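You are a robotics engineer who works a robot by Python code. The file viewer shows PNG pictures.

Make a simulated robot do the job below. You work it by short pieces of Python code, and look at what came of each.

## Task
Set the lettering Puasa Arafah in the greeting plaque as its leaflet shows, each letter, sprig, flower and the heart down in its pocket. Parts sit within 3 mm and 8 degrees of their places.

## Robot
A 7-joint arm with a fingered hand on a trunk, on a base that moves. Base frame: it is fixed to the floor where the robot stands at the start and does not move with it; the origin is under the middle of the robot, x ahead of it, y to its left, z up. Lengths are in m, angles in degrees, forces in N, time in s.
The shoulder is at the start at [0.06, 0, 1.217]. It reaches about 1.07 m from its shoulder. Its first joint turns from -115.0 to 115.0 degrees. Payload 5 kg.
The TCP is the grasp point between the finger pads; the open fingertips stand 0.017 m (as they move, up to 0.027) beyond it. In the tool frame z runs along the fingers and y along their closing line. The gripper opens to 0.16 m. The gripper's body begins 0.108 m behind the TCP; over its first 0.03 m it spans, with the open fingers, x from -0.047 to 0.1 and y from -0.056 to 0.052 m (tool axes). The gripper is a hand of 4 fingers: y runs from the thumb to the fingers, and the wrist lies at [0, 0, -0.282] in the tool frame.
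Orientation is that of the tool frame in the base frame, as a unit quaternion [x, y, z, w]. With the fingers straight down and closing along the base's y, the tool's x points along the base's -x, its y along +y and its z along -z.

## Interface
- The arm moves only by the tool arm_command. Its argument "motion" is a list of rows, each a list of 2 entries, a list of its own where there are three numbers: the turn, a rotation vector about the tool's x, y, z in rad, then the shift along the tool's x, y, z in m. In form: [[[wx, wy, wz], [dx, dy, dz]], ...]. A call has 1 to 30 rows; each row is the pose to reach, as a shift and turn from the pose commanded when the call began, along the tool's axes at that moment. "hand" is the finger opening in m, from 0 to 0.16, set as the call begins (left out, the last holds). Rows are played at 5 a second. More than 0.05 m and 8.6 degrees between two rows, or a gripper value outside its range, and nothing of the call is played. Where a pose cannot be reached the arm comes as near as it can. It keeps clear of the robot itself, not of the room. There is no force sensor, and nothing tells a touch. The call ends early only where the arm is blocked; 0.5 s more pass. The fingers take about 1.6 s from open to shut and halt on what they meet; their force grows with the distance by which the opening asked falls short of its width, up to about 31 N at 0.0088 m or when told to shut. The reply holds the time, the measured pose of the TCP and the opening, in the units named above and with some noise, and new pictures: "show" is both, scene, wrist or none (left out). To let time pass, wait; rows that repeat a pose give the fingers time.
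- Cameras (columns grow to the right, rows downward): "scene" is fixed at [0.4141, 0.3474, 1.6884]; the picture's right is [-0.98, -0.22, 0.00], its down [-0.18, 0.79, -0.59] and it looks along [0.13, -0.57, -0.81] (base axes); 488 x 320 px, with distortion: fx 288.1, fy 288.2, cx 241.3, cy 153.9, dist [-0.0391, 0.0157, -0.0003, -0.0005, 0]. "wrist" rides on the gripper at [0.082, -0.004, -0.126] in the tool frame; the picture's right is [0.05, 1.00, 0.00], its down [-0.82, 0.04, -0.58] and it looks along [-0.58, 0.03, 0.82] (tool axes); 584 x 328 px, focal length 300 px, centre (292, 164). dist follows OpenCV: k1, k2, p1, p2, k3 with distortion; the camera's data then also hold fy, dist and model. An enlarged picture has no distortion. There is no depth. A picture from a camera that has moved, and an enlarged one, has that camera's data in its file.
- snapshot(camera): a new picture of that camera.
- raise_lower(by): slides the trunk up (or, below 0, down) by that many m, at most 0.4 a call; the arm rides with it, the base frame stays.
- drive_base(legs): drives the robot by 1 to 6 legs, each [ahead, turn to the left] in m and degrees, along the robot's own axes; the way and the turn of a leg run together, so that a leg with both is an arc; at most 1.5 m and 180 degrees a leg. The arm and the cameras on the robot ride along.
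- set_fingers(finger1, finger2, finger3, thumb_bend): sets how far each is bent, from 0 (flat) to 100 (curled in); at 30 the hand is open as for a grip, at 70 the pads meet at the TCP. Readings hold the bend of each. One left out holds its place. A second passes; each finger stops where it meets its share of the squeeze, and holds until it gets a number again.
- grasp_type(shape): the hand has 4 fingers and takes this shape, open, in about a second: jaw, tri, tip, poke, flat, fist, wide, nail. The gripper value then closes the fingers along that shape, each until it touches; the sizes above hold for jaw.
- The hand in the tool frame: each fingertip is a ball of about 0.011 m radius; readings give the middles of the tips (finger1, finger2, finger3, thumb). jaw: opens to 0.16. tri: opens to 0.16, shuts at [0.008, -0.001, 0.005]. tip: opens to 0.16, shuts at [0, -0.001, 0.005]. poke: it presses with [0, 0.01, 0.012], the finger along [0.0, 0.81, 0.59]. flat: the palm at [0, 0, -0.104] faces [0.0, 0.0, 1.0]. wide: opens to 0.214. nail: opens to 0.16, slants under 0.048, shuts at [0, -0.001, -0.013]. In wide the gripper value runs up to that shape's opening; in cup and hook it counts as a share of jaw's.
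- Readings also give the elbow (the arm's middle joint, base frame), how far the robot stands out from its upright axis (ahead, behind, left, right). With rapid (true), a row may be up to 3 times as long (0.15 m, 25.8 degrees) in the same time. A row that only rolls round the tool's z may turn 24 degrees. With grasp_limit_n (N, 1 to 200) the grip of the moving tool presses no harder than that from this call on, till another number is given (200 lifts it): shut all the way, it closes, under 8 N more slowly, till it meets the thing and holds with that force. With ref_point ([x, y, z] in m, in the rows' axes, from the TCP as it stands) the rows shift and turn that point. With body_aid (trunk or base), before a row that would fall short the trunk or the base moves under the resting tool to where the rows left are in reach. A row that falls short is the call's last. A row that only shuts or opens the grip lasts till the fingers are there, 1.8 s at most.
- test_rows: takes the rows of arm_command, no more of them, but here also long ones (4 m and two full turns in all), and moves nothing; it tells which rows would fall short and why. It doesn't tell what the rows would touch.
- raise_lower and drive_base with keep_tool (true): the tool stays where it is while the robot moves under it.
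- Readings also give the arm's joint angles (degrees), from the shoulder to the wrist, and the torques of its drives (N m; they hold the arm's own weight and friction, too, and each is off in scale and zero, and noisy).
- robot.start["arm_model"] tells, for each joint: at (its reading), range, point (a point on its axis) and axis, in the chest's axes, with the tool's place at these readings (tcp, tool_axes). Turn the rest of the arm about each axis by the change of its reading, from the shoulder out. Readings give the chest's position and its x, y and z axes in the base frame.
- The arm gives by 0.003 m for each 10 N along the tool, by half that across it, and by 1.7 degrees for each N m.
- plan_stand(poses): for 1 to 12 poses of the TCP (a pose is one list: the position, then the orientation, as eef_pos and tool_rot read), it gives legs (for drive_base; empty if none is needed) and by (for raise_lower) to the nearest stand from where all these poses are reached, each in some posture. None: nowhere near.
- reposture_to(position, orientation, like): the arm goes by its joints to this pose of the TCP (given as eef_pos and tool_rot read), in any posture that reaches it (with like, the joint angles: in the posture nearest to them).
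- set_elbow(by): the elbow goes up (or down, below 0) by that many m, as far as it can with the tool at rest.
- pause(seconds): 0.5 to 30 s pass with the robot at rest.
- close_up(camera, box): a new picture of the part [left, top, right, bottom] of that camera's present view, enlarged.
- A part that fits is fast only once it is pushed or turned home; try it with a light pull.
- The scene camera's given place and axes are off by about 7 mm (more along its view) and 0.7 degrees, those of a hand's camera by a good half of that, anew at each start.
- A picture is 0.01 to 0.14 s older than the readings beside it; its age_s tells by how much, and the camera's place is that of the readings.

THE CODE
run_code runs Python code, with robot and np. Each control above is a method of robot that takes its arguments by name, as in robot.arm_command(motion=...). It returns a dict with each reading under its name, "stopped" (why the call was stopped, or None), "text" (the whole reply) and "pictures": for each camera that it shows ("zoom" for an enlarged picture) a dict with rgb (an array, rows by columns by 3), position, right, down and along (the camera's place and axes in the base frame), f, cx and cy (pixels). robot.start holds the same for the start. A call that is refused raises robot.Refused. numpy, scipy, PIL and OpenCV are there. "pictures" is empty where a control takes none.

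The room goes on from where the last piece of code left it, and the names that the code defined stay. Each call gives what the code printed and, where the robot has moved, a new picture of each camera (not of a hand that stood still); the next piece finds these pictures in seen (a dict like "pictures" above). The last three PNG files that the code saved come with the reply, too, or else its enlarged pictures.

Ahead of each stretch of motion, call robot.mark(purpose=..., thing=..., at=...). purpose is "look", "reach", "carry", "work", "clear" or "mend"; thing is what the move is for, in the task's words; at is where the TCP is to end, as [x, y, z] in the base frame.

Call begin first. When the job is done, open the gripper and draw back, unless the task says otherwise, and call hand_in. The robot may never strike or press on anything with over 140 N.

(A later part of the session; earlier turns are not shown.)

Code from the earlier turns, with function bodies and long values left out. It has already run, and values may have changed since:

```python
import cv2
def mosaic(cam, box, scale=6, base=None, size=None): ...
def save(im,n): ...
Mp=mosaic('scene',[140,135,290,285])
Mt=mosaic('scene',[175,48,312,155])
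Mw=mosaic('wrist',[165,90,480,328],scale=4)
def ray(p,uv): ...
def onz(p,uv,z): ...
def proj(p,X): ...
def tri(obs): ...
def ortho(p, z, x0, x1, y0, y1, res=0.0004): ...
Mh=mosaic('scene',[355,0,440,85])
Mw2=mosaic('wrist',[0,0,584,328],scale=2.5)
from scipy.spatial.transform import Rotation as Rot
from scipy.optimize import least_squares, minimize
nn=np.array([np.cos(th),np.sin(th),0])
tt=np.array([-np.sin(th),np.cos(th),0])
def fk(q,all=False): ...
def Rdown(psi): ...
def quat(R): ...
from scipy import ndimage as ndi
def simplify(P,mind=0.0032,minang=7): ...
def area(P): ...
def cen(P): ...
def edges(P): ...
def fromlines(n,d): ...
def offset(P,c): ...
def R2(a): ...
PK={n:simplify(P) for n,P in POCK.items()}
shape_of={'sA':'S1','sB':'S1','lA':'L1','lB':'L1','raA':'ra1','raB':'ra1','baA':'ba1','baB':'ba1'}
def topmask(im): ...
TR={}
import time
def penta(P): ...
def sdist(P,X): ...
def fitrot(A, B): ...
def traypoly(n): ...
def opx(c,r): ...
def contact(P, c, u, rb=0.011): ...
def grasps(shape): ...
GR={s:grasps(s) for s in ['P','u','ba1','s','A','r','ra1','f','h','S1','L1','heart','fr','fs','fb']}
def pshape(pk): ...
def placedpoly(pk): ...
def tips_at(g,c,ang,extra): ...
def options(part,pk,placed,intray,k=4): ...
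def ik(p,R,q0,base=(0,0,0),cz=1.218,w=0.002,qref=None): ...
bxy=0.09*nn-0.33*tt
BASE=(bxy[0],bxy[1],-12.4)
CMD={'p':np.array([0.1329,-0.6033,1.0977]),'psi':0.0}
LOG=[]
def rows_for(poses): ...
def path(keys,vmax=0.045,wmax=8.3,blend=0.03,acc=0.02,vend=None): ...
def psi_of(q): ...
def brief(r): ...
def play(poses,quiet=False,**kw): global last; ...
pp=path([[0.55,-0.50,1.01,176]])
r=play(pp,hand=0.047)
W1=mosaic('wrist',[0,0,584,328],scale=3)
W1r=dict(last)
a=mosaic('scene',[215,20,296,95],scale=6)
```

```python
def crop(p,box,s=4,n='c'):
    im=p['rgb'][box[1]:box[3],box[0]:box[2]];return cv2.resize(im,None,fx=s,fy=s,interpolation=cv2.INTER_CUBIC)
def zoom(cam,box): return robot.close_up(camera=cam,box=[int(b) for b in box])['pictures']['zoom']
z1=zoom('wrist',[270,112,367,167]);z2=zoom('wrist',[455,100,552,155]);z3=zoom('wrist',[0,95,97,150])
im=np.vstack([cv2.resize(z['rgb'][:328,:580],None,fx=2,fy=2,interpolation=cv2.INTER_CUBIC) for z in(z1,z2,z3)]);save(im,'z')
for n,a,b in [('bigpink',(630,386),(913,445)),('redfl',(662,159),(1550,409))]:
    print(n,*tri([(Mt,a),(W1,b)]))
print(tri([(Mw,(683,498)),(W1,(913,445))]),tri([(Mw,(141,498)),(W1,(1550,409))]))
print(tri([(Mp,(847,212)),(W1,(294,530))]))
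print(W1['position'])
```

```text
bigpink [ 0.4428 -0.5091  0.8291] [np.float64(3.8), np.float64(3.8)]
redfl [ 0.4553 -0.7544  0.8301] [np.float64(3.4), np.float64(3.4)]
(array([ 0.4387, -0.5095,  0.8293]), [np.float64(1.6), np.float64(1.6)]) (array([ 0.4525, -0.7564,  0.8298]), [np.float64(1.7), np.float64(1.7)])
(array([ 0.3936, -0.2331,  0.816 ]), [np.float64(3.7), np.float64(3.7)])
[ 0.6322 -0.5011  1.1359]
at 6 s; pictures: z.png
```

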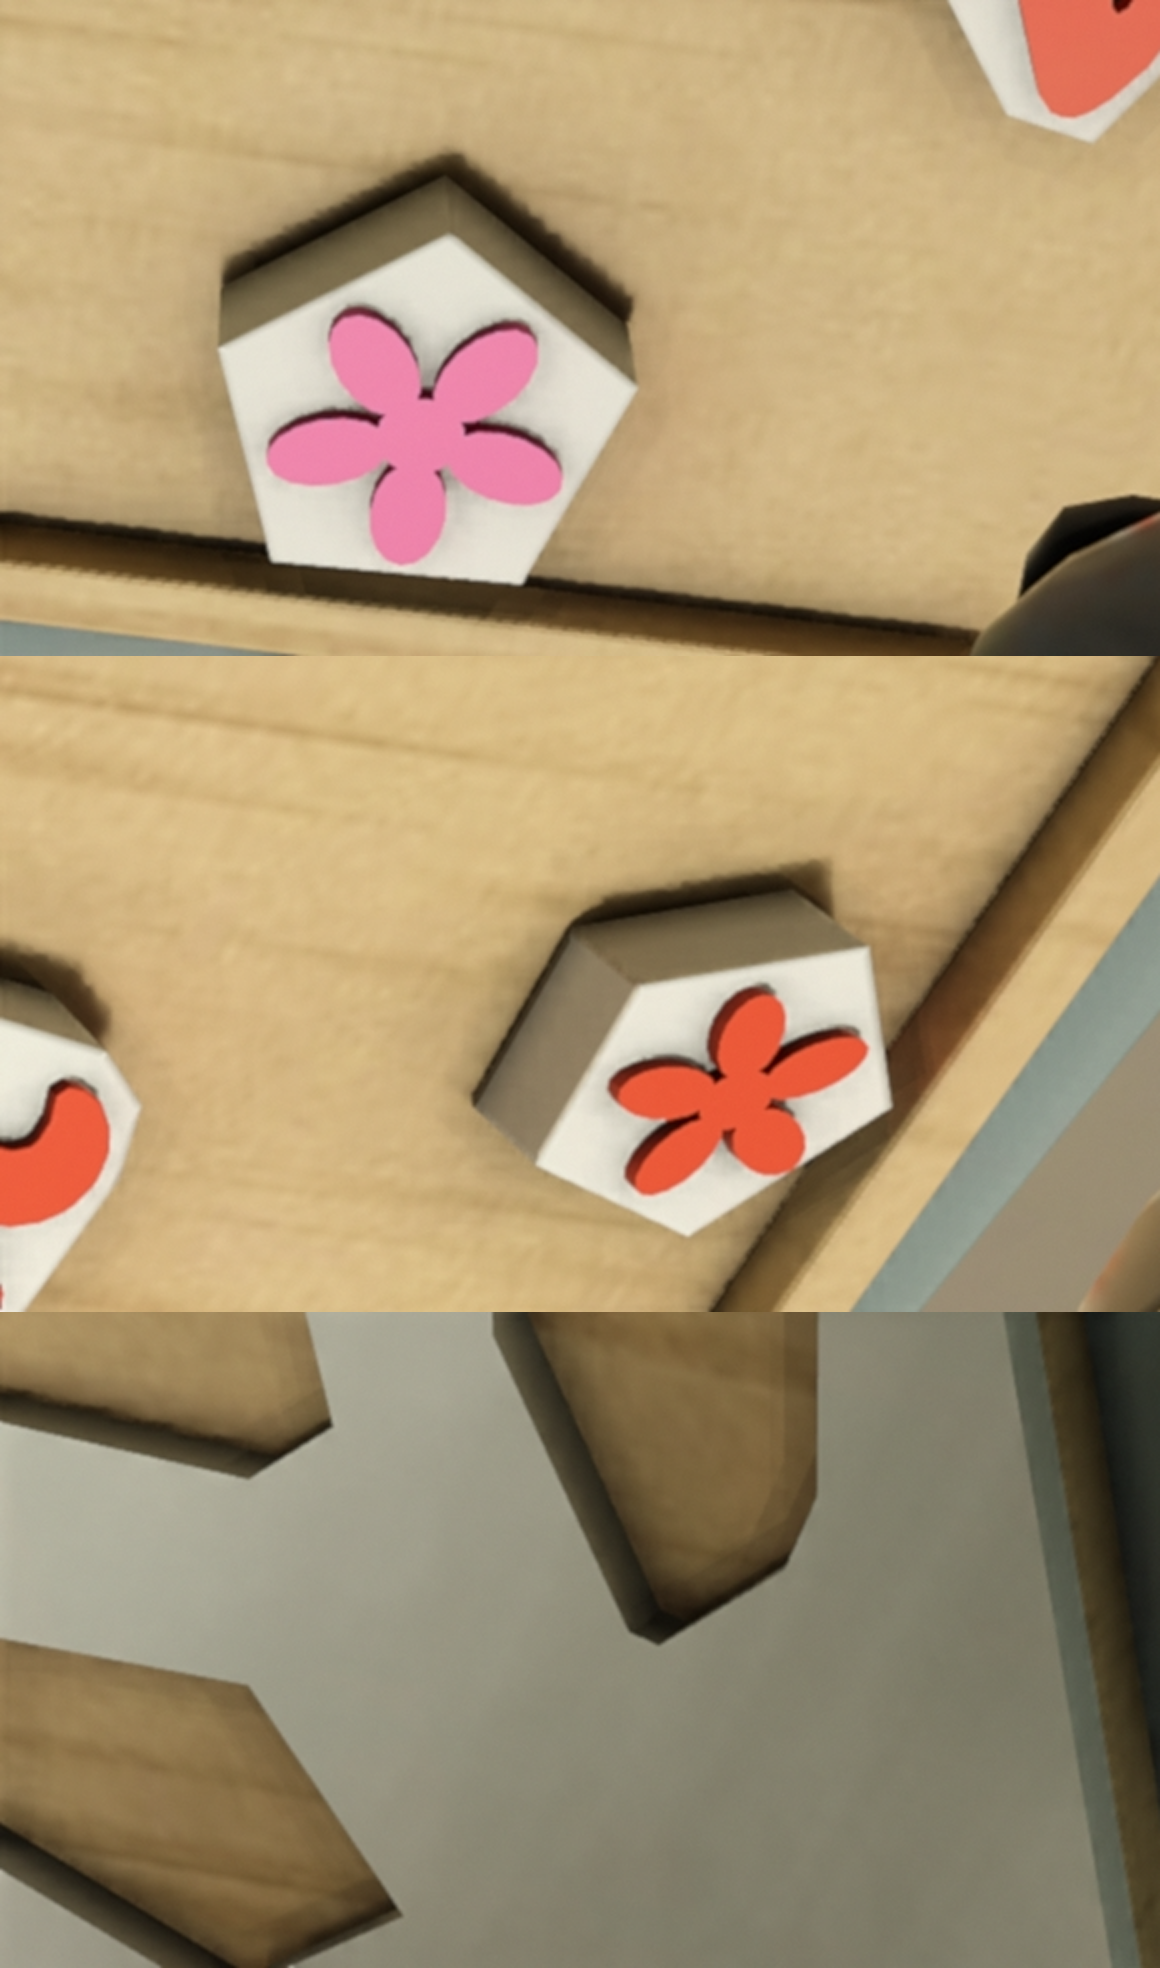

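```python
def thick(p,top,bot,zt,row):
    f=lambda uv:((uv[0]-0.5)/2,(uv[1]-0.5-row*656)/2)
    X=onz(p,f(top),zt);s=least_squares(lambda h:proj(p,X-[0,0,h[0]])-f(bot),[0.01]);return round(s.x[0]*1000,2),np.round(s.fun,1)
print(thick(z1,(450,234),(445,175),0.826,0),thick(z1,(219,349),(222,286),0.826,0),thick(z1,(637,388),(628,322),0.826,0))
print(thick(z2,(536,1165),(474,1105),0.826,1),thick(z2,(638,986),(573,931),0.826,1),thick(z2,(868,947),(790,890),0.826,1))
print(thick(z3,(629,1632),(656,1607),0.814,2),thick(z3,(658,1644),(686,1619),0.814,2),thick(z3,(248,1478),(281,1456),0.814,2))
```

```text
(np.float64(12.18), array([ 0.1, -0. ])) (np.float64(12.63), array([-0.7, -0. ])) (np.float64(13.05), array([-0.7,  0.1]))
(np.float64(11.58), array([-0.6,  0.7])) (np.float64(11.19), array([-0.4,  0.5])) (np.float64(12.07), array([ 0.2, -0.2]))
(np.float64(4.6), array([1.5, 2.1])) (np.float64(4.74), array([1.2, 1.7])) (np.float64(4.54), array([0.7, 1.3]))
at 6 s; pictures: none, as the robot has not moved
```

```python
robot.mark(purpose='reach',thing='letter P',at=[0.55,-0.50,1.01])
r=robot.grasp_type(shape='tip');print(r['fingertips'],r['opening'])
r=robot.drive_base(legs=[[0,-95],[0.291,0],[0.072,82.6]],keep_tool=True);last=r;print(r['text'])
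```

```text
[[0.0303, 0.1224, -0.011], [0.0009, 0.0907, 0.0062], [-0.0301, 0.122, -0.0123], [0.0002, -0.0883, 0.0051]] 0.1592
t: 38.3
eef_pos: [0.5506, -0.4969, 1.0095]
tool_rot: [0.999, -0.036, 0.0, 0.0]
opening: 0.1599
shape: tip
bend: [3.0, 30.0, 3.0, 30.0]
fingertips: [[0.0303, 0.1224, -0.011], [-0.0006, 0.0898, 0.0075], [-0.0301, 0.122, -0.0123], [0.0006, -0.0932, 0.0035]]
joint angles: [22.8, 25.7, 19.6, 112.8, -25.4, 50.5, 73.6]
joint torques: [0.77, -16.47, -1.49, -8.91, 0.22, -0.46, 0.1]
elbow: [0.2573, -0.448, 1.5519]
trunk travel left (down, up): [-0.827, 0.163]
robot x, y, heading: [0.0191, -0.3434, -10.8]
stands out: [0.656, 0.302, 0.345, 0.345]
chest position: [0.0217, -0.339, 1.2174]
chest axes: [[0.9817, -0.1906, 0.0], [0.1906, 0.9817, 0.0], [0.0, 0.0, 1.0]]
at 38 s; pictures: scene, wrist
```

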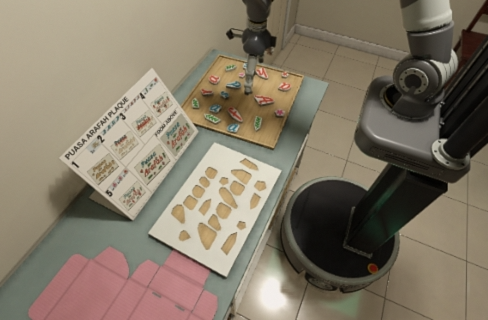

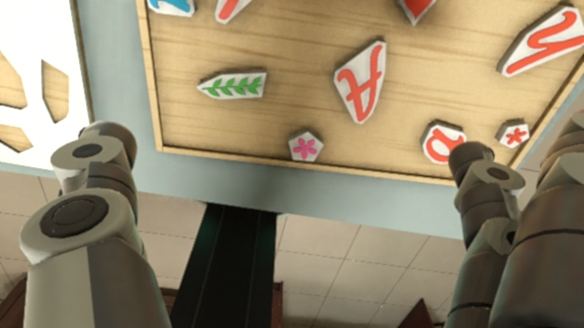

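```python
W2=mosaic('wrist',[0,0,584,200],scale=3)
def camR(p):
    M=np.stack([p['right'],p['down'],p['along']],1);U,_,Vt=np.linalg.svd(M);return U@Vt
def corr(p,d):
    R=camR(p);R2_=R@Rot.from_rotvec(d[3:6]).as_matrix();q=dict(p)
    q['position']=p['position']+R@d[:3];q['right'],q['down'],q['along']=R2_.T;return q
def prep(p):
    if 'f32' not in p: p['f32']=cv2.GaussianBlur(p['rgb'].astype(np.float32),(0,0),0.7)
    return p['f32']
def find_edges(p,V3,white_in,win,step=0.002,margin=0.0012,minc=22):
    """V3: 3D polygon (ccw seen from above); p corrected camera. returns edge index, pixel"""
    im=prep(p);H,W=im.shape[:2];out_i=[];out_uv=[]
    for i in range(len(V3)):
        a,b=V3[i],V3[(i+1)%len(V3)];L=np.linalg.norm(b-a)
        m=min(margin,L*0.3);n=max(2,int((L-2*m)/step)+1)
        X=a+(b-a)*(np.linspace(m,L-m,n)/L)[:,None]
        if ((X-p['position'])@p['along']).min()<0.03:continue
        uv=proj(p,X);e=proj(p,b)-proj(p,a);e/=np.linalg.norm(e);nr=np.array([-e[1],e[0]])
        o3=np.cross(b-a,[0,0,1.]);o3/=np.linalg.norm(o3)
        if (proj(p,X[0]+o3*0.001)-uv[0])@nr<0:nr=-nr
        if not white_in:nr=-nr   # nr points from white to the other side
        w=max(2.5,win*p['f']/np.linalg.norm(X[0]-p['position']))
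        s=np.arange(-w-4,w+4.01,0.25)
        G=uv[:,None]+s[None,:,None]*nr
        ok=(G[...,0].min(1)>2)&(G[...,0].max(1)<W-3)&(G[...,1].min(1)>2)&(G[...,1].max(1)<H-3)
        if not ok.any():continue
        G=G[ok].astype(np.float32);uv=uv[ok]
        pr=sum(cv2.remap(im,(G[...,0]+k*e[0]).astype(np.float32),(G[...,1]+k*e[1]).astype(np.float32),cv2.INTER_LINEAR) for k in(-1.,0.,1.))/3
        v=pr.min(-1);g=ndi.gaussian_filter1d(v,2.5,axis=1,order=1)
        for k in range(len(uv)):
            best=None
            js=[j for j in range(16,len(s)-16) if g[k,j]<g[k,j-1] and g[k,j]<=g[k,j+1] and g[k,j]<-0.6]
            for j in js:
                ci=pr[k,j-11];co=pr[k,j+11]
                if ci.min()<95 or (ci.max()-ci.min())/ci.max()>0.22 or ci.min()-co.min()<minc:continue
                if white_in and (co[0]-co[1]>65 or co[2]-co[0]>25 or co[1]-co[0]>22):continue  # coloured relief
                if co.max()<8:continue
                sc=(ci.min()-co.min())*ci.min()**2*np.exp(-0.5*(s[j]/w)**2)
                if best is None or sc>best[0]:best=(sc,j)
            if best is None:continue
            j=best[1];d=0.5*(g[k,j-1]-g[k,j+1])/(g[k,j-1]-2*g[k,j]+g[k,j+1])
            out_i.append(i);out_uv.append(uv[k]+(s[j]+d*0.25)*nr)
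    return np.array(out_i,int),np.array(out_uv).reshape(-1,2)
def p3(P,z): return np.c_[P,np.full(len(P),z)]
def edge_res(p,V3,idx,uv):
    q=proj(p,V3);a=q[idx];b=q[(idx+1)%len(q)];e=b-a;e/=np.linalg.norm(e,axis=1,keepdims=True)
    sc=np.linalg.norm(V3.mean(0)-p['position'])/p['f']*1000
    return ((uv-a)[:,0]*e[:,1]-(uv-a)[:,1]*e[:,0])*sc   # mm at the object's range
SH={s:offset(PK[s]-cen(PK[s]),-0.001) for s in GR}
def sh_of(n): return shape_of.get(n,n)
def posed(s,x,z): return p3(SH[s]@R2(x[2]).T+x[:2],z)
def mask_fit(p,V3,white_in,rng=0.012):
    # coarse image shift: maximise white/other contrast along the outline
    im=prep(p);v=im.min(-1);H,W=v.shape
    P=V3[:,:2];z=V3[0,2]
    def ring(c):
        Q=offset(P,c);return proj(p,p3(np.concatenate([np.linspace(Q[i],Q[(i+1)%len(Q)],6,endpoint=False) for i in range(len(Q))]),z))
    a,b=ring(-0.0007),ring(0.0007)
    px=p['f']/np.linalg.norm(V3.mean(0)-p['position']);r=int(rng*px);st=max(1,int(0.0004*px))
    d=np.stack(np.meshgrid(np.arange(-r,r+1,st),np.arange(-r,r+1,st)),-1).reshape(-1,2)
    def samp(u):
        G=np.round(u[None]+d[:,None]).astype(int);return v[np.clip(G[...,1],0,H-1),np.clip(G[...,0],0,W-1)]
    A,B=samp(a),samp(b)
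    if not white_in:A,B=B,A
    sc=(np.clip(A-B,-40,60)*(A>150)).mean(1);i=np.argmax(sc);return d[i],sc[i]
def shifted(p,d): q=dict(p);q['cx']=p['cx']+d[0];q['cy']=p['cy']+d[1];return q
def inview(p,V3,m=3):
    if ((V3-p['position'])@p['along']).min()<0.03:return False
    uv=proj(p,V3);H,W=p['rgb'].shape[:2];return (uv[:,0].min()>m)and(uv[:,1].min()>m)and(uv[:,0].max()<W-m)and(uv[:,1].max()<H-m)
def draw(p,items,name=None,s=1):
    im=cv2.resize(p['rgb'],None,fx=s,fy=s,interpolation=cv2.INTER_CUBIC) if s!=1 else p['rgb'].copy()
    for it in items:
        if it[0]=='poly': cv2.polylines(im,[np.round(((it[1]+0.5)*s-0.5)*16).astype(np.int32)],True,it[2],1,cv2.LINE_AA,4)
        else:
            for u in it[1]: cv2.circle(im,tuple(np.round(((u+0.5)*s-0.5)*16).astype(int)),24,it[2],-1,cv2.LINE_AA,4)
    if name:save(im,name)
    return im
OBS=[]
for vn,p in [('Mt',Mt),('Mw',Mw),('W1',W1),('W2',W2)]:
    prep(p);items=[]
    for n in TR:
        V=posed(sh_of(n),TR[n],0.824)
        if not inview(p,V):continue
        d,sc=mask_fit(p,V,True)
        if sc<18:continue
        idx,uv=find_edges(shifted(p,d),V,True,0.0015)
        if len(idx)>10:OBS.append((vn,'part',n,idx,uv));items.append(('pts',uv,(255,0,255)))
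        print(vn,n,d,round(sc),len(idx),end=' | ')
    print();draw(p,items,'e'+vn)
```

```text
Mt sA [ 0 -1] 38 59 | Mt r [0 0] 36 50 | Mt raA [0 0] 32 44 | Mt sB [-1  1] 21 48 | Mt lA [-2 -1] 41 57 | Mt baA [-1  0] 37 43 | Mt s [0 0] 37 43 | Mt P [0 0] 35 63 | Mt fs [0 0] 33 33 | Mt u [0 0] 41 60 | Mt baB [-1  0] 47 47 | Mt f [0 0] 38 76 | Mt heart [0 0] 34 31 | Mt h [0 0] 36 76 | Mt lB [0 1] 46 78 | Mt A [0 0] 38 73 | Mt fb [0 0] 44 55 | Mt raB [0 0] 34 48 | Mt fr [0 0] 37 33 | 
Mw r [ 0 -1] 28 53 | Mw raA [ 0 -1] 23 47 | Mw sB [-4 -3] 23 47 | Mw lA [ 2 -1] 27 73 | Mw baA [ 1 -1] 24 46 | Mw s [ 1 -2] 29 44 | Mw P [ 0 -2] 41 80 | Mw fs [-1 -2] 34 35 | Mw u [-2 -1] 39 62 | Mw baB [2 0] 28 46 | Mw f [ 1 -2] 27 77 | Mw heart [-1 -2] 32 36 | Mw h [ 0 -3] 33 67 | Mw lB [ 2 -3] 35 65 | Mw A [-1 -3] 39 92 | Mw fb [ 1 -5] 38 36 | Mw raB [-2 -4] 40 66 | Mw fr [-3 -4] 38 33 | 
W1 lB [13 21] 53 82 | W1 A [12 20] 58 107 | W1 fb [11 17] 59 60 | W1 raB [10 18] 57 66 | W1 fr [ 8 19] 52 42 | 
W2 lB [12 19] 24 82 | W2 A [13 22] 28 105 | W2 raB [10 18] 46 56 | W2 fr [ 9 19] 53 42 |
at 38 s; pictures: eMw.png, eW1.png, eW2.png
```

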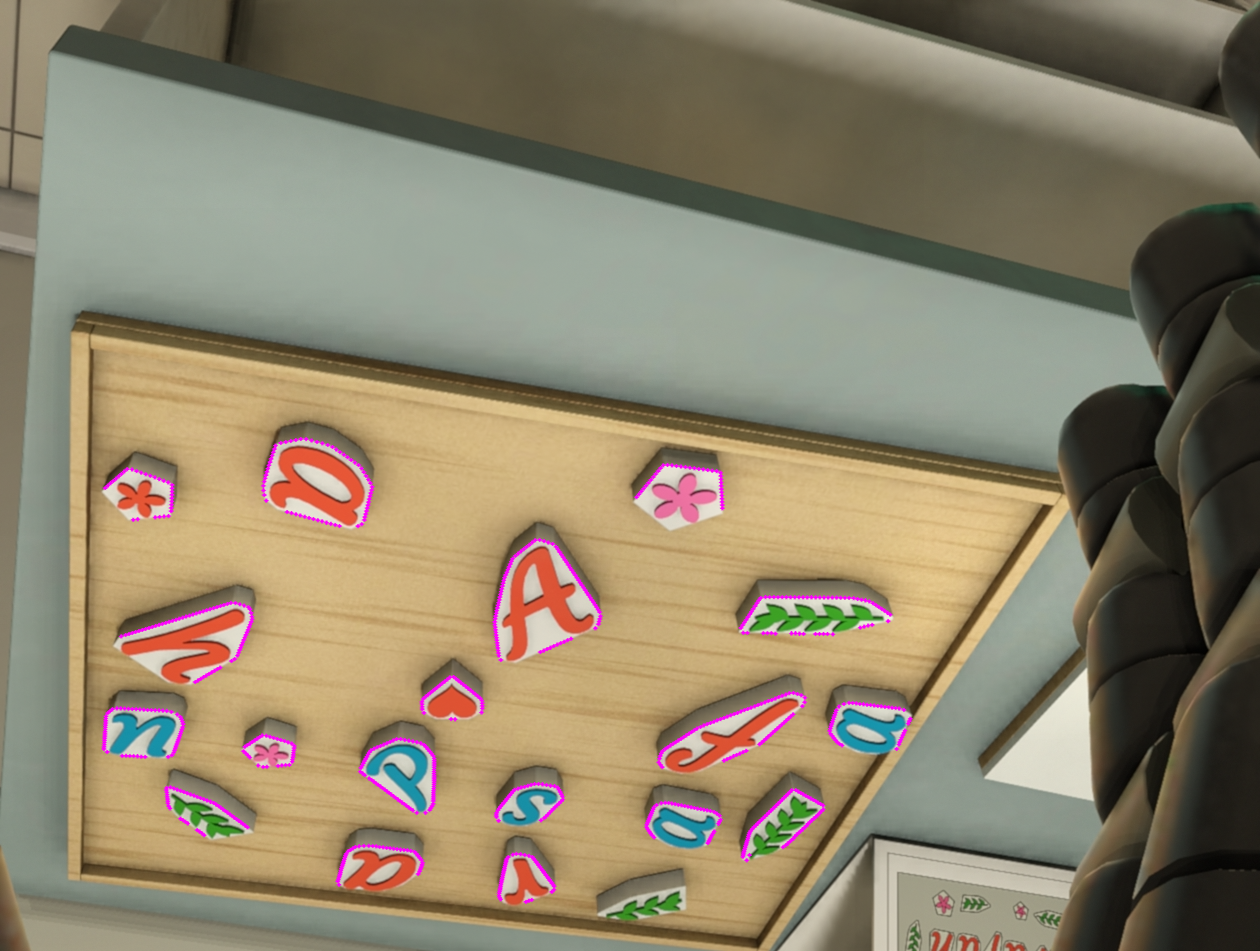

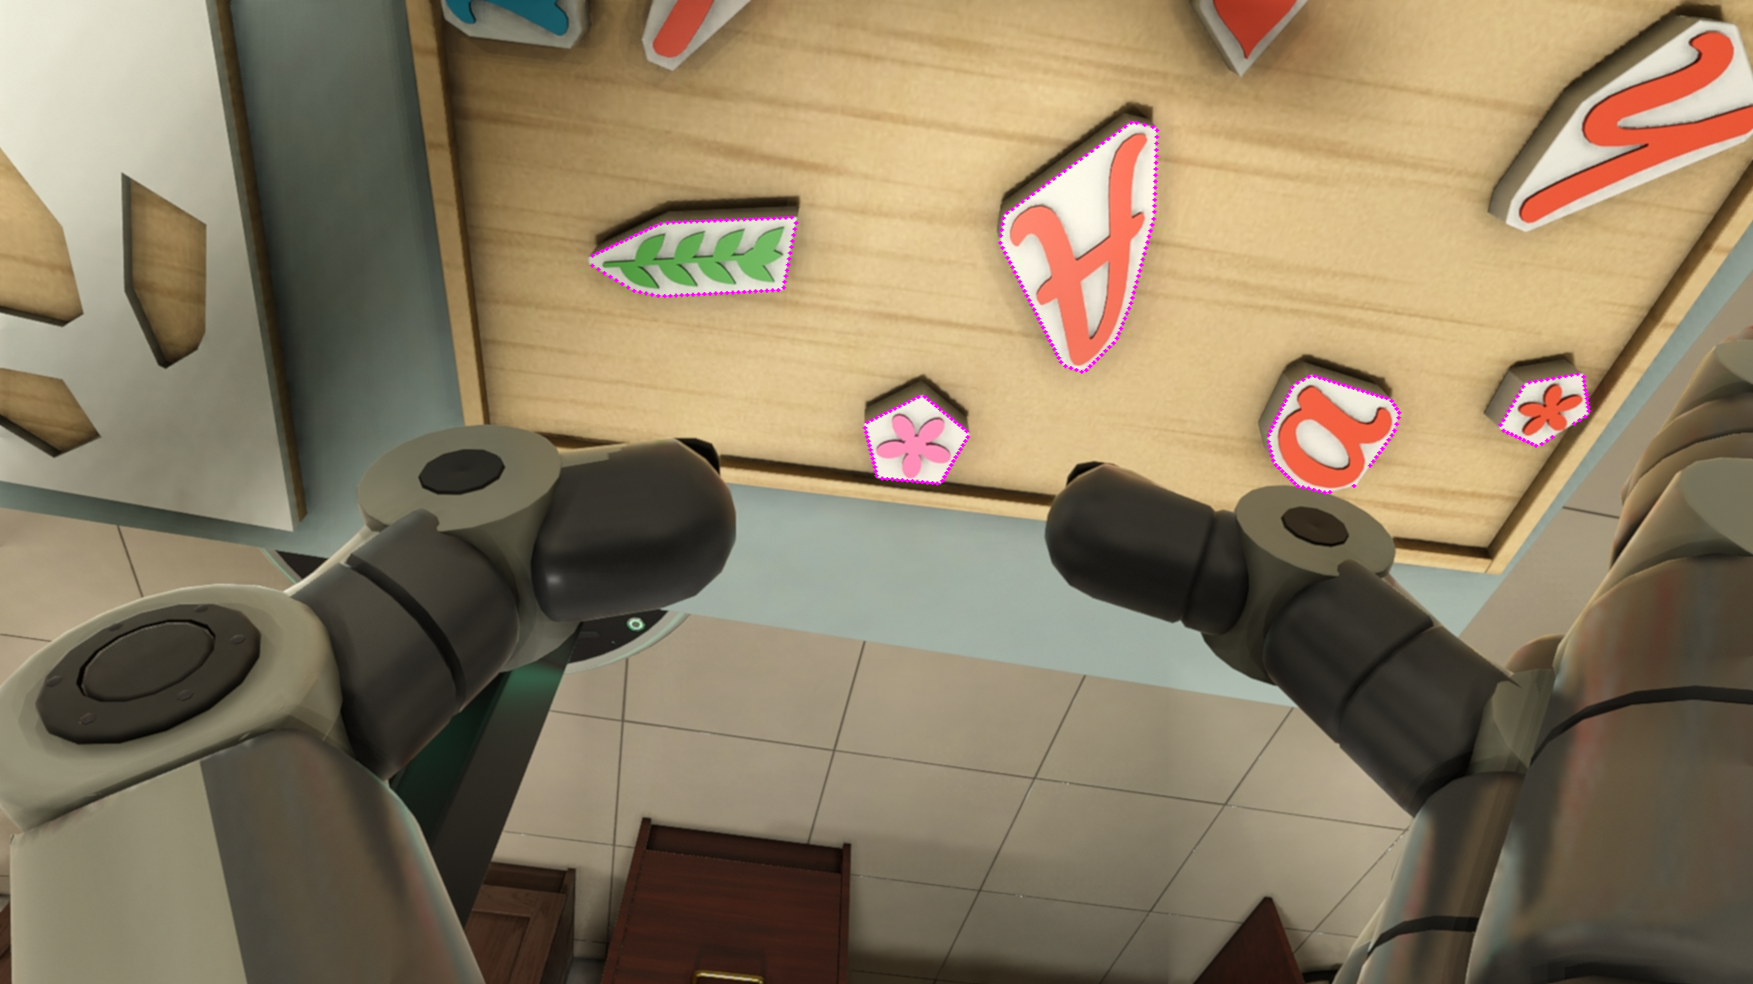

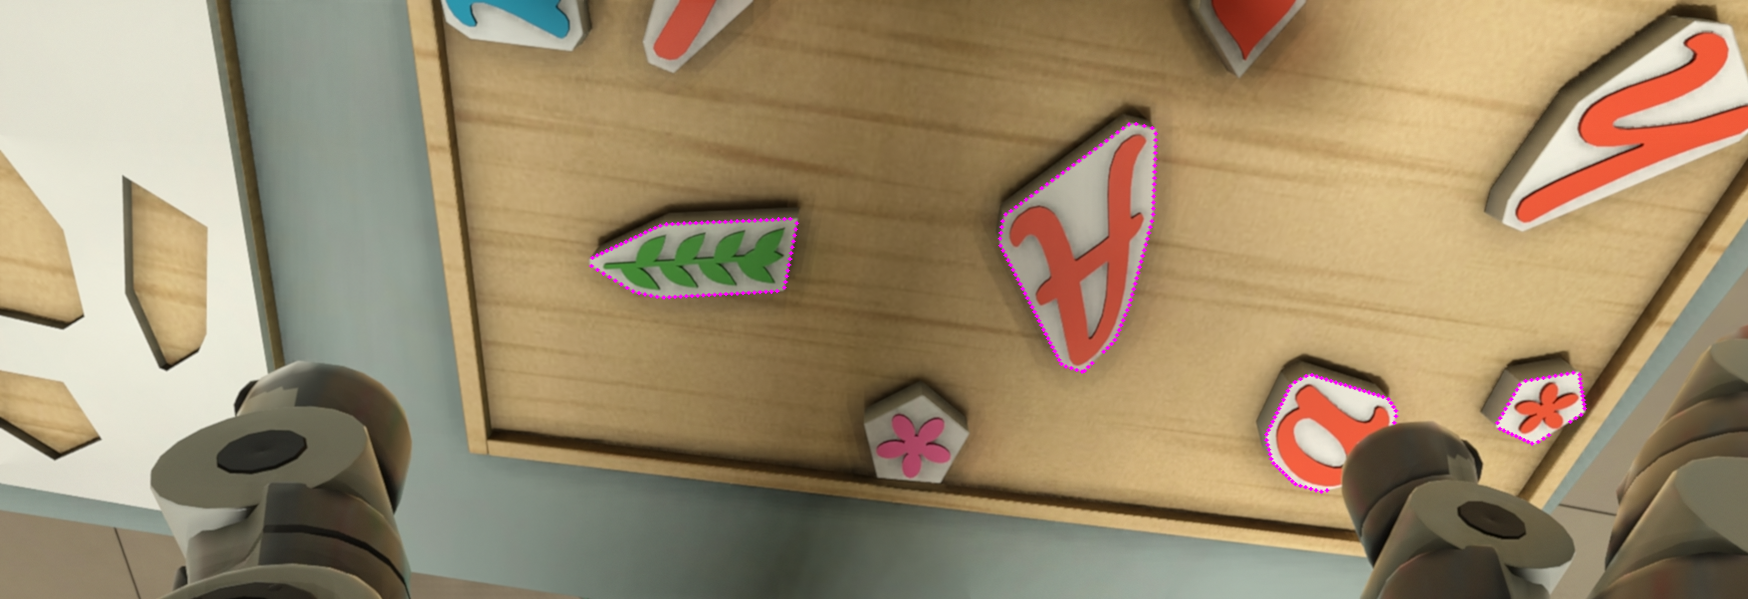

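```python
from scipy.sparse import lil_matrix
def find_edges(p,V3,white_in,win,step=0.002,margin=0.0012,excl=None):
    im=prep(p);H,W=im.shape[:2];out_i=[];out_uv=[]
    for i in range(len(V3)):
        a,b=V3[i],V3[(i+1)%len(V3)];L=np.linalg.norm(b-a)
        m=min(margin,L*0.3);n=max(2,int((L-2*m)/step)+1)
        X=a+(b-a)*(np.linspace(m,L-m,n)/L)[:,None]
        if ((X-p['position'])@p['along']).min()<0.03:continue
        uv=proj(p,X);e=proj(p,b)-proj(p,a);e/=np.linalg.norm(e);nr=np.array([-e[1],e[0]])
        o3=np.cross(b-a,[0,0,1.]);o3/=np.linalg.norm(o3)
        if (proj(p,X[0]+o3*0.001)-uv[0])@nr<0:nr=-nr
        if not white_in:nr=-nr
        w=max(2.5,win*p['f']/np.linalg.norm(X[0]-p['position']))
        s=np.arange(-w-4,w+4.01,0.25)
        G=uv[:,None]+s[None,:,None]*nr
        ok=(G[...,0].min(1)>2)&(G[...,0].max(1)<W-3)&(G[...,1].min(1)>2)&(G[...,1].max(1)<H-3)
        if excl is not None: ok&=~excl(uv)
        if not ok.any():continue
        G=G[ok].astype(np.float32);uv=uv[ok]
        pr=sum(cv2.remap(im,(G[...,0]+k*e[0]).astype(np.float32),(G[...,1]+k*e[1]).astype(np.float32),cv2.INTER_LINEAR) for k in(-1.,0.,1.))/3
        v=pr.min(-1);g=ndi.gaussian_filter1d(v,2.5,axis=1,order=1)
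        for k in range(len(uv)):
            best=None;gk=g[k]
            js=np.nonzero((gk[16:-16]<gk[15:-17])&(gk[16:-16]<=gk[17:-15])&(gk[16:-16]<-0.5))[0]+16
            for j in js:
                ci=pr[k,j-11];co=pr[k,j+11];dv=ci.min()-co.min()
                if ci.min()<70 or (ci.max()-ci.min())/ci.max()>0.24 or dv<max(12,0.12*ci.min()):continue
                if (co[0]>1.5*co[1]+8 or co[2]-co[0]>25 or co[1]-co[0]>22):continue
                if co.max()<4:continue
                sc=dv*ci.min()**2*np.exp(-0.5*(s[j]/w)**2)
                if best is None or sc>best[0]:best=(sc,j)
            if best is None:continue
            j=best[1];d=0.5*(gk[j-1]-gk[j+1])/(gk[j-1]-2*gk[j]+gk[j+1])
            out_i.append(i);out_uv.append(uv[k]+(s[j]+d*0.25)*nr)
    return np.array(out_i,int),np.array(out_uv).reshape(-1,2)
VIEWS={'Mt':dict(p=Mt,cam='sc'),'Mp':dict(p=Mp,cam='sc'),'Mw':dict(p=Mw,cam='he'),'W1':dict(p=W1,cam='he'),'W2':dict(p=W2,cam='he')}
X={'he':np.zeros(6),'sc':np.zeros(6),'zt':np.array([0.824]),'zp':np.array([0.815]),'c':np.array([0.001]),'b':np.array([0.0])}
PRI={'he':(np.zeros(6),np.array([.004]*3+[np.radians(.4)]*3)),'sc':(np.zeros(6),np.array([.007,.007,.012]+[np.radians(.7)]*3)),'c':(np.array([0.001]),np.array([0.0005])),'b':(np.zeros(1),np.array([0.3]))}
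for n in TR: X['t_'+n]=TR[n][:3].copy()
for n in PK: X['k_'+n]=np.r_[cen(PK[n]),pshape(n)[1]]
def setshape(s,V):
    X['s_'+s]=V.ravel().copy();PRI['s_'+s]=(V.ravel().copy(),np.full(V.size,0.0007))
for s in SH:setshape(s,SH[s])
def addview(vn,p,cam='he'):
    VIEWS[vn]=dict(p=p,cam=cam)
    if cam=='he':X['v_'+vn]=np.zeros(6);PRI['v_'+vn]=(np.zeros(6),np.array([.0004]*3+[np.radians(.05)]*3))
for vn in('Mw','W1','W2'):addview(vn,VIEWS[vn]['p'])
def vcam(vn,X_=None):
    X_=X_ or X;v=VIEWS[vn];d=X_[v['cam']]+X_.get('v_'+vn,0);return corr(v['p'],d)
def model(kind,n,X_=None):
    X_=X_ or X
    if kind=='part':
        S=X_['s_'+sh_of(n)].reshape(-1,2);x=X_['t_'+n];return p3(S@R2(x[2]).T+x[:2],X_['zt'][0])
    S=offset(X_['s_'+pshape(n)[0]].reshape(-1,2),X_['c'][0]);x=X_['k_'+n];return p3(S@R2(x[2]).T+x[:2],X_['zp'][0])
def keys_of(o):
    vn,kind,n=o[:3];k=[VIEWS[vn]['cam'],'b']+(['v_'+vn] if 'v_'+vn in X else [])
    return k+(['s_'+sh_of(n),'t_'+n,'zt'] if kind=='part' else ['s_'+pshape(n)[0],'k_'+n,'zp','c'])
def ores(o,X_,cam=None):
    vn,kind,n,idx,uv=o;p=cam or vcam(vn,X_);V=model(kind,n,X_)
    mmpx=np.linalg.norm(V.mean(0)-p['position'])/p['f']*1000
    r=edge_res(p,V,idx,uv)/mmpx   # px, sign: negative = outward
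    return (r+(1 if kind=='part' else -1)*X_['b'][0])/np.hypot(0.5,0.05/mmpx)
def stepof(k,i):
    if k[:2] in('t_','k_'):return 1e-6 if i<2 else 1e-3
    return 1e-3 if k=='b' else 1e-6
def solve(free=None,obs=None,iters=6,verbose=True):
    obs=OBS if obs is None else obs
    ks=[k for k in X if free is None or free(k)];off={};N=0
    for k in ks:off[k]=N;N+=len(X[k])
    for it in range(iters):
        Hh=np.zeros((N,N));gg=np.zeros(N);allr=[]
        for o in obs:
            cam=vcam(o[0]);r=ores(o,X,cam);w=1/(1+(r/2)**2);allr.append(r);J=[];ix=[]
            for k in keys_of(o):
                if k not in off:continue
                iscam=k in('he','sc') or k[:2]=='v_'
                for i in range(len(X[k])):
                    h=stepof(k,i);sv=X[k][i];X[k][i]=sv+h;J.append((ores(o,X,None if iscam else cam)-r)/h);X[k][i]=sv;ix.append(off[k]+i)
            if not J:continue
            J=np.array(J).T;w=w*0.3;Hh[np.ix_(ix,ix)]+=J.T@(J*w[:,None]);gg[ix]+=J.T@(w*r)
        for k in ks:
            sl=np.arange(off[k],off[k]+len(X[k]))
            if k in PRI:m,s=PRI[k];Hh[sl,sl]+=1/s**2;gg[sl]+=(X[k]-m)/s**2
            else: Hh[sl,sl]+=1/(np.array([stepof(k,i) for i in range(len(X[k]))])*2e4)**2
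        dx=-np.linalg.solve(Hh,gg)
        for k in ks:X[k]=X[k]+dx[off[k]:off[k]+len(X[k])]
    C=np.sqrt(np.diag(np.linalg.inv(Hh)));r=np.concatenate(allr)
    SD={k:C[off[k]:off[k]+len(X[k])] for k in ks}
    if verbose:
        print('n',len(r),'mad',np.median(np.abs(r)).round(2))
        for k in ks:
            if k in('he','sc') or k[:2]=='v_':print(k,np.round(X[k][:3]*1000,2),np.round(np.degrees(X[k][3:]),3),'sd',np.round(SD[k][:3]*1000,2),np.round(np.degrees(SD[k][3:]),2))
            elif k in('zt','zp','c','b'):print(k,np.round(X[k],5).tolist(),np.round(SD[k],5).tolist())
    return SD
def observe(vn,kind,names,win=0.0015,coarse=False,minn=10,show=None,excl=None):
    global OBS
    p=vcam(vn);prep(VIEWS[vn]['p']);p['f32']=VIEWS[vn]['p']['f32'];items=[]
    OBS=[o for o in OBS if not(o[0]==vn and o[1]==kind and o[2] in names)]
    for n in names:
        V=model(kind,n);q=p
        if ((V-p['position'])@p['along']).min()<0.03:continue
        if coarse:
            if not inview(p,V):continue
            d,sc=mask_fit(p,V,kind=='part')
            if sc<18:continue
            q=shifted(p,d)
        idx,uv=find_edges(q,V,kind=='part',win,excl=excl)
        if len(idx)>=minn:OBS.append((vn,kind,n,idx,uv));items+=[('pts',uv,(255,0,255)),('poly',proj(p,V),(0,255,0))]
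    if show:draw(p,items,show)
    return items
# sign check of the residual
V=model('part','A');p=vcam('W1');print(edge_res(p,V,np.array([0]),proj(p,p3(offset(V[:,:2],0.001),V[0,2]))[:2].mean(0)[None]))
observe('Mp','pock',list(PK))
observe('W1','pock',['L2'],coarse=True);observe('W2','pock',['L2'],coarse=True)
t0=time.time();solve(iters=4);print(time.time()-t0)
for vn in('Mt','Mw','W1','W2'):observe(vn,'part',list(TR),win=0.001)
for vn in('Mp','W1','W2'):observe(vn,'pock',list(PK),win=0.001)
SD=solve(iters=4)
```

```text
[-1.0131]
n 4262 mad 0.18
he [-0.45  2.04  1.29] [-0.002 -0.072  0.053] sd [1.18 2.15 2.94] [0.06 0.13 0.18]
sc [ 4.37 -5.83 14.7 ] [0.115 0.237 0.032] sd [3.39 2.49 3.81] [0.04 0.14 0.18]
zt [0.8308] [0.00364]
zp [0.82308] [0.00364]
c [0.00079] [6e-05]
b [0.36088] [0.05233]
v_Mw [ 0.01 -0.28  0.42] [ 0.015 -0.018  0.083] sd [0.4  0.37 0.35] [0.04 0.04 0.03]
v_W1 [-0.13  0.12 -0.19] [-0.001  0.04   0.01 ] sd [0.29 0.31 0.27] [0.04 0.03 0.03]
v_W2 [ 0.11  0.18 -0.22] [-0.014 -0.023 -0.093] sd [0.29 0.31 0.27] [0.04 0.03 0.03]
3.447639226913452
n 5003 mad 0.22
he [-0.74  2.24  1.61] [ 0.007 -0.03   0.07 ] sd [1.16 2.14 2.93] [0.04 0.13 0.18]
sc [ 4.2  -6.72 15.19] [0.086 0.255 0.024] sd [3.34 2.45 3.69] [0.03 0.13 0.18]
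zt [0.83111] [0.00363]
zp [0.82345] [0.00363]
c [0.00073] [5e-05]
b [0.32444] [0.0459]
v_Mw [ 0.01 -0.36  0.54] [-0.006 -0.022  0.071] sd [0.4  0.37 0.34] [0.04 0.04 0.03]
v_W1 [-0.16  0.2  -0.25] [0.018 0.046 0.019] sd [0.29 0.29 0.26] [0.04 0.03 0.03]
v_W2 [ 0.14  0.18 -0.28] [-0.011 -0.024 -0.089] sd [0.29 0.29 0.26] [0.04 0.03 0.03]
at 38 s; pictures: none, as the robot has not moved
```

```python
RTC=np.diag([-1.,1,-1]).T@camR(robot.start['pictures']['wrist']);PTC=np.array([0.082,-0.004,-0.126])
def toolpose(p):
    R=camR(p)@RTC.T;return p['position']-R@PTC,R
def toolcam(p,he=None):
    q=dict(p);q['position']=PTC.copy();q['right'],q['down'],q['along']=RTC.T;return corr(q,X['he'] if he is None else he)
def sil(p,c,r):
    v=np.array(c)-p['position'];d=np.linalg.norm(v);v/=d;a=np.cross(v,[0,1,0.]);a/=np.linalg.norm(a);b=np.cross(v,a);t=np.linspace(0,2*np.pi,60)
    al=np.arcsin(r/d);return proj(p,p['position']+v*np.cos(al)+np.sin(al)*(np.outer(np.cos(t),a)+np.outer(np.sin(t),b)))
RT=[0.011,0.011,0.011,0.013]
ims=[]
for p,ft,box in [(W1,W1r['fingertips'],(380,380,1400,700)),(W2,last['fingertips'],(130,320,1650,599)),(Mw2,robot.start['fingertips'],(100,180,1400,600))]:
    im=draw(p,[('poly',sil(toolcam(p),c,r),(0,255,0)) for c,r in zip(ft,RT)])[box[1]:box[3],box[0]:box[2]]
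    im=(255*(im/255.)**0.7).astype(np.uint8)
    ims.append(cv2.resize(im,(1600,int(im.shape[0]*1600/im.shape[1]))))
save(np.vstack(ims),'z')
print(toolpose(W1),toolpose(W2)[0],toolpose(Mw)[0])
```

```text
(array([ 0.5503, -0.4989,  1.0098]), array([[ 0.9976, -0.0695,  0.0013],
       [-0.0695, -0.9976,  0.0036],
       [ 0.001 , -0.0036, -1.    ]])) [ 0.5509 -0.4973  1.0099] [ 0.134  -0.6039  1.0972]
at 38 s; pictures: z.png
```

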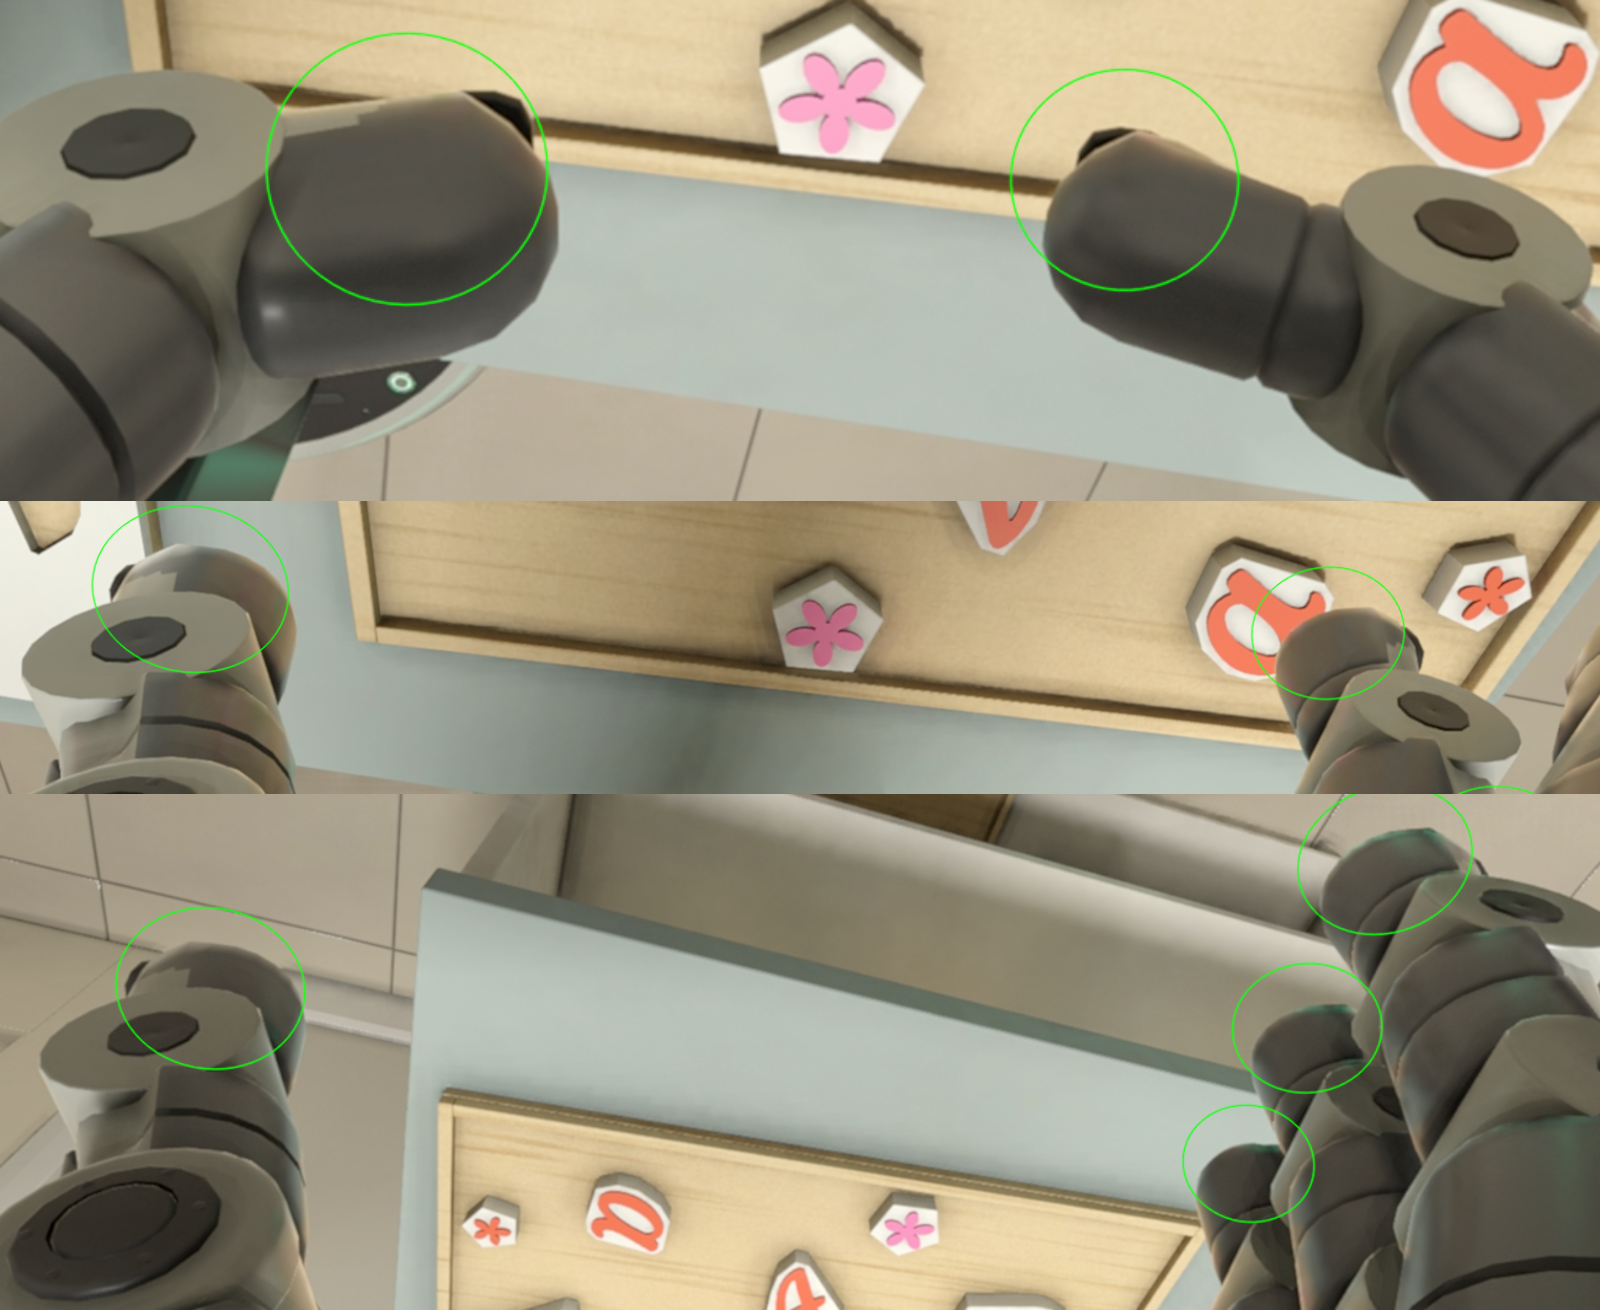

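```python
def tip_pts(p,c,r,a0,a1,he,world=None):
    q=toolcam(p,he) if world is None else world;S=sil(q,c,r);m=S.mean(0);R=np.linalg.norm(S-m,axis=1).mean();im=prep(p).max(-1);out=[]
    for a in np.radians(np.arange(a0,a1+1,6)):
        s=np.arange(0.65*R,1.45*R,0.25);G=(m+np.outer(s,[np.cos(a),-np.sin(a)])).astype(np.float32)
        v=cv2.remap(im,G[None,:,0],G[None,:,1],cv2.INTER_LINEAR)[0];g=ndi.gaussian_filter1d(v,3,order=1);j=np.argmax(g)
        if g[j]>1.5:out.append(G[j])
    return np.array(out)
he0=np.r_[-0.0027,-0.0028,0.005,X['he'][3:]]
f1=W1r['fingertips'];f2=last['fingertips'];f0=robot.start['fingertips']
TIPS=[]
for p,ft,i,a0,a1 in [(W1,f1,3,-75,20),(W1,f1,1,150,245),(W2,f2,3,0,100),(W2,f2,1,70,185),(Mw2,f0,3,-5,100),(Mw2,f0,0,75,190),(Mw2,f0,1,90,190),(Mw2,f0,2,90,190)]:
    TIPS.append((p,np.array(ft[i]),i,tip_pts(p,ft[i],RT[i],a0,a1,he0)))
def tipres(he,rr,each=False):
    out=[]
    for p,c,i,uv in TIPS:
        q=toolcam(p,he);d=ray(q,uv);out.append((np.linalg.norm(np.cross(c-q['position'],d),axis=1)-(rr[1] if i==3 else rr[0]))*1000)
    return out if each else np.concatenate(out)
s=least_squares(lambda x:tipres(np.r_[x[:3],X['he'][3:]],x[3:]),[0,0,0,.011,.013],x_scale=0.001,loss='soft_l1',f_scale=0.5);print(s.x*1000,[np.round([e.mean(),e.std()],2) for e in tipres(np.r_[s.x[:3],X['he'][3:]],s.x[3:],True)])
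he1=np.r_[s.x[:3],X['he'][3:]];print('tool',RTC@he1[:3]*1000,'BA',RTC@X['he'][:3]*1000)
ims=[]
for p,ft,box in [(W1,f1,(380,380,1400,700)),(W2,f2,(130,320,1650,599)),(Mw2,f0,(100,180,1400,600))]:
    im=draw(p,[('poly',sil(toolcam(p,he1),c,r),(0,255,0)) for c,r in zip(ft,[s.x[3]]*3+[s.x[4]])]+[('pts',t[3],(255,0,255)) for t in TIPS if t[0] is p])[box[1]:box[3],box[0]:box[2]]
    im=(255*(im/255.)**0.7).astype(np.uint8)
    ims.append(cv2.resize(im,(1600,int(im.shape[0]*1600/im.shape[1]))))
save(np.vstack(ims),'z')
pc=corr(Mh,X['sc']);tp,Rt=toolpose(Mw)
draw(pc,[('poly',sil(pc,tp+Rt@np.array(c),r),(0,255,0)) for c,r in zip(f0,RT)],'zs',s=2)
```

```text
[-2.4339 -3.5194  2.8757  9.7755 12.4514] [array([-0.1 ,  0.23]), array([0.23, 0.89]), array([-0.02,  0.45]), array([0.02, 0.93]), array([0.06, 0.53]), array([0.57, 1.6 ]), array([-0.23,  0.38]), array([0.24, 0.42])]
tool [ 1.0835 -2.4975  4.3782] BA [-2.7945 -0.594   0.0211]
at 38 s; pictures: z.png, zs.png
```

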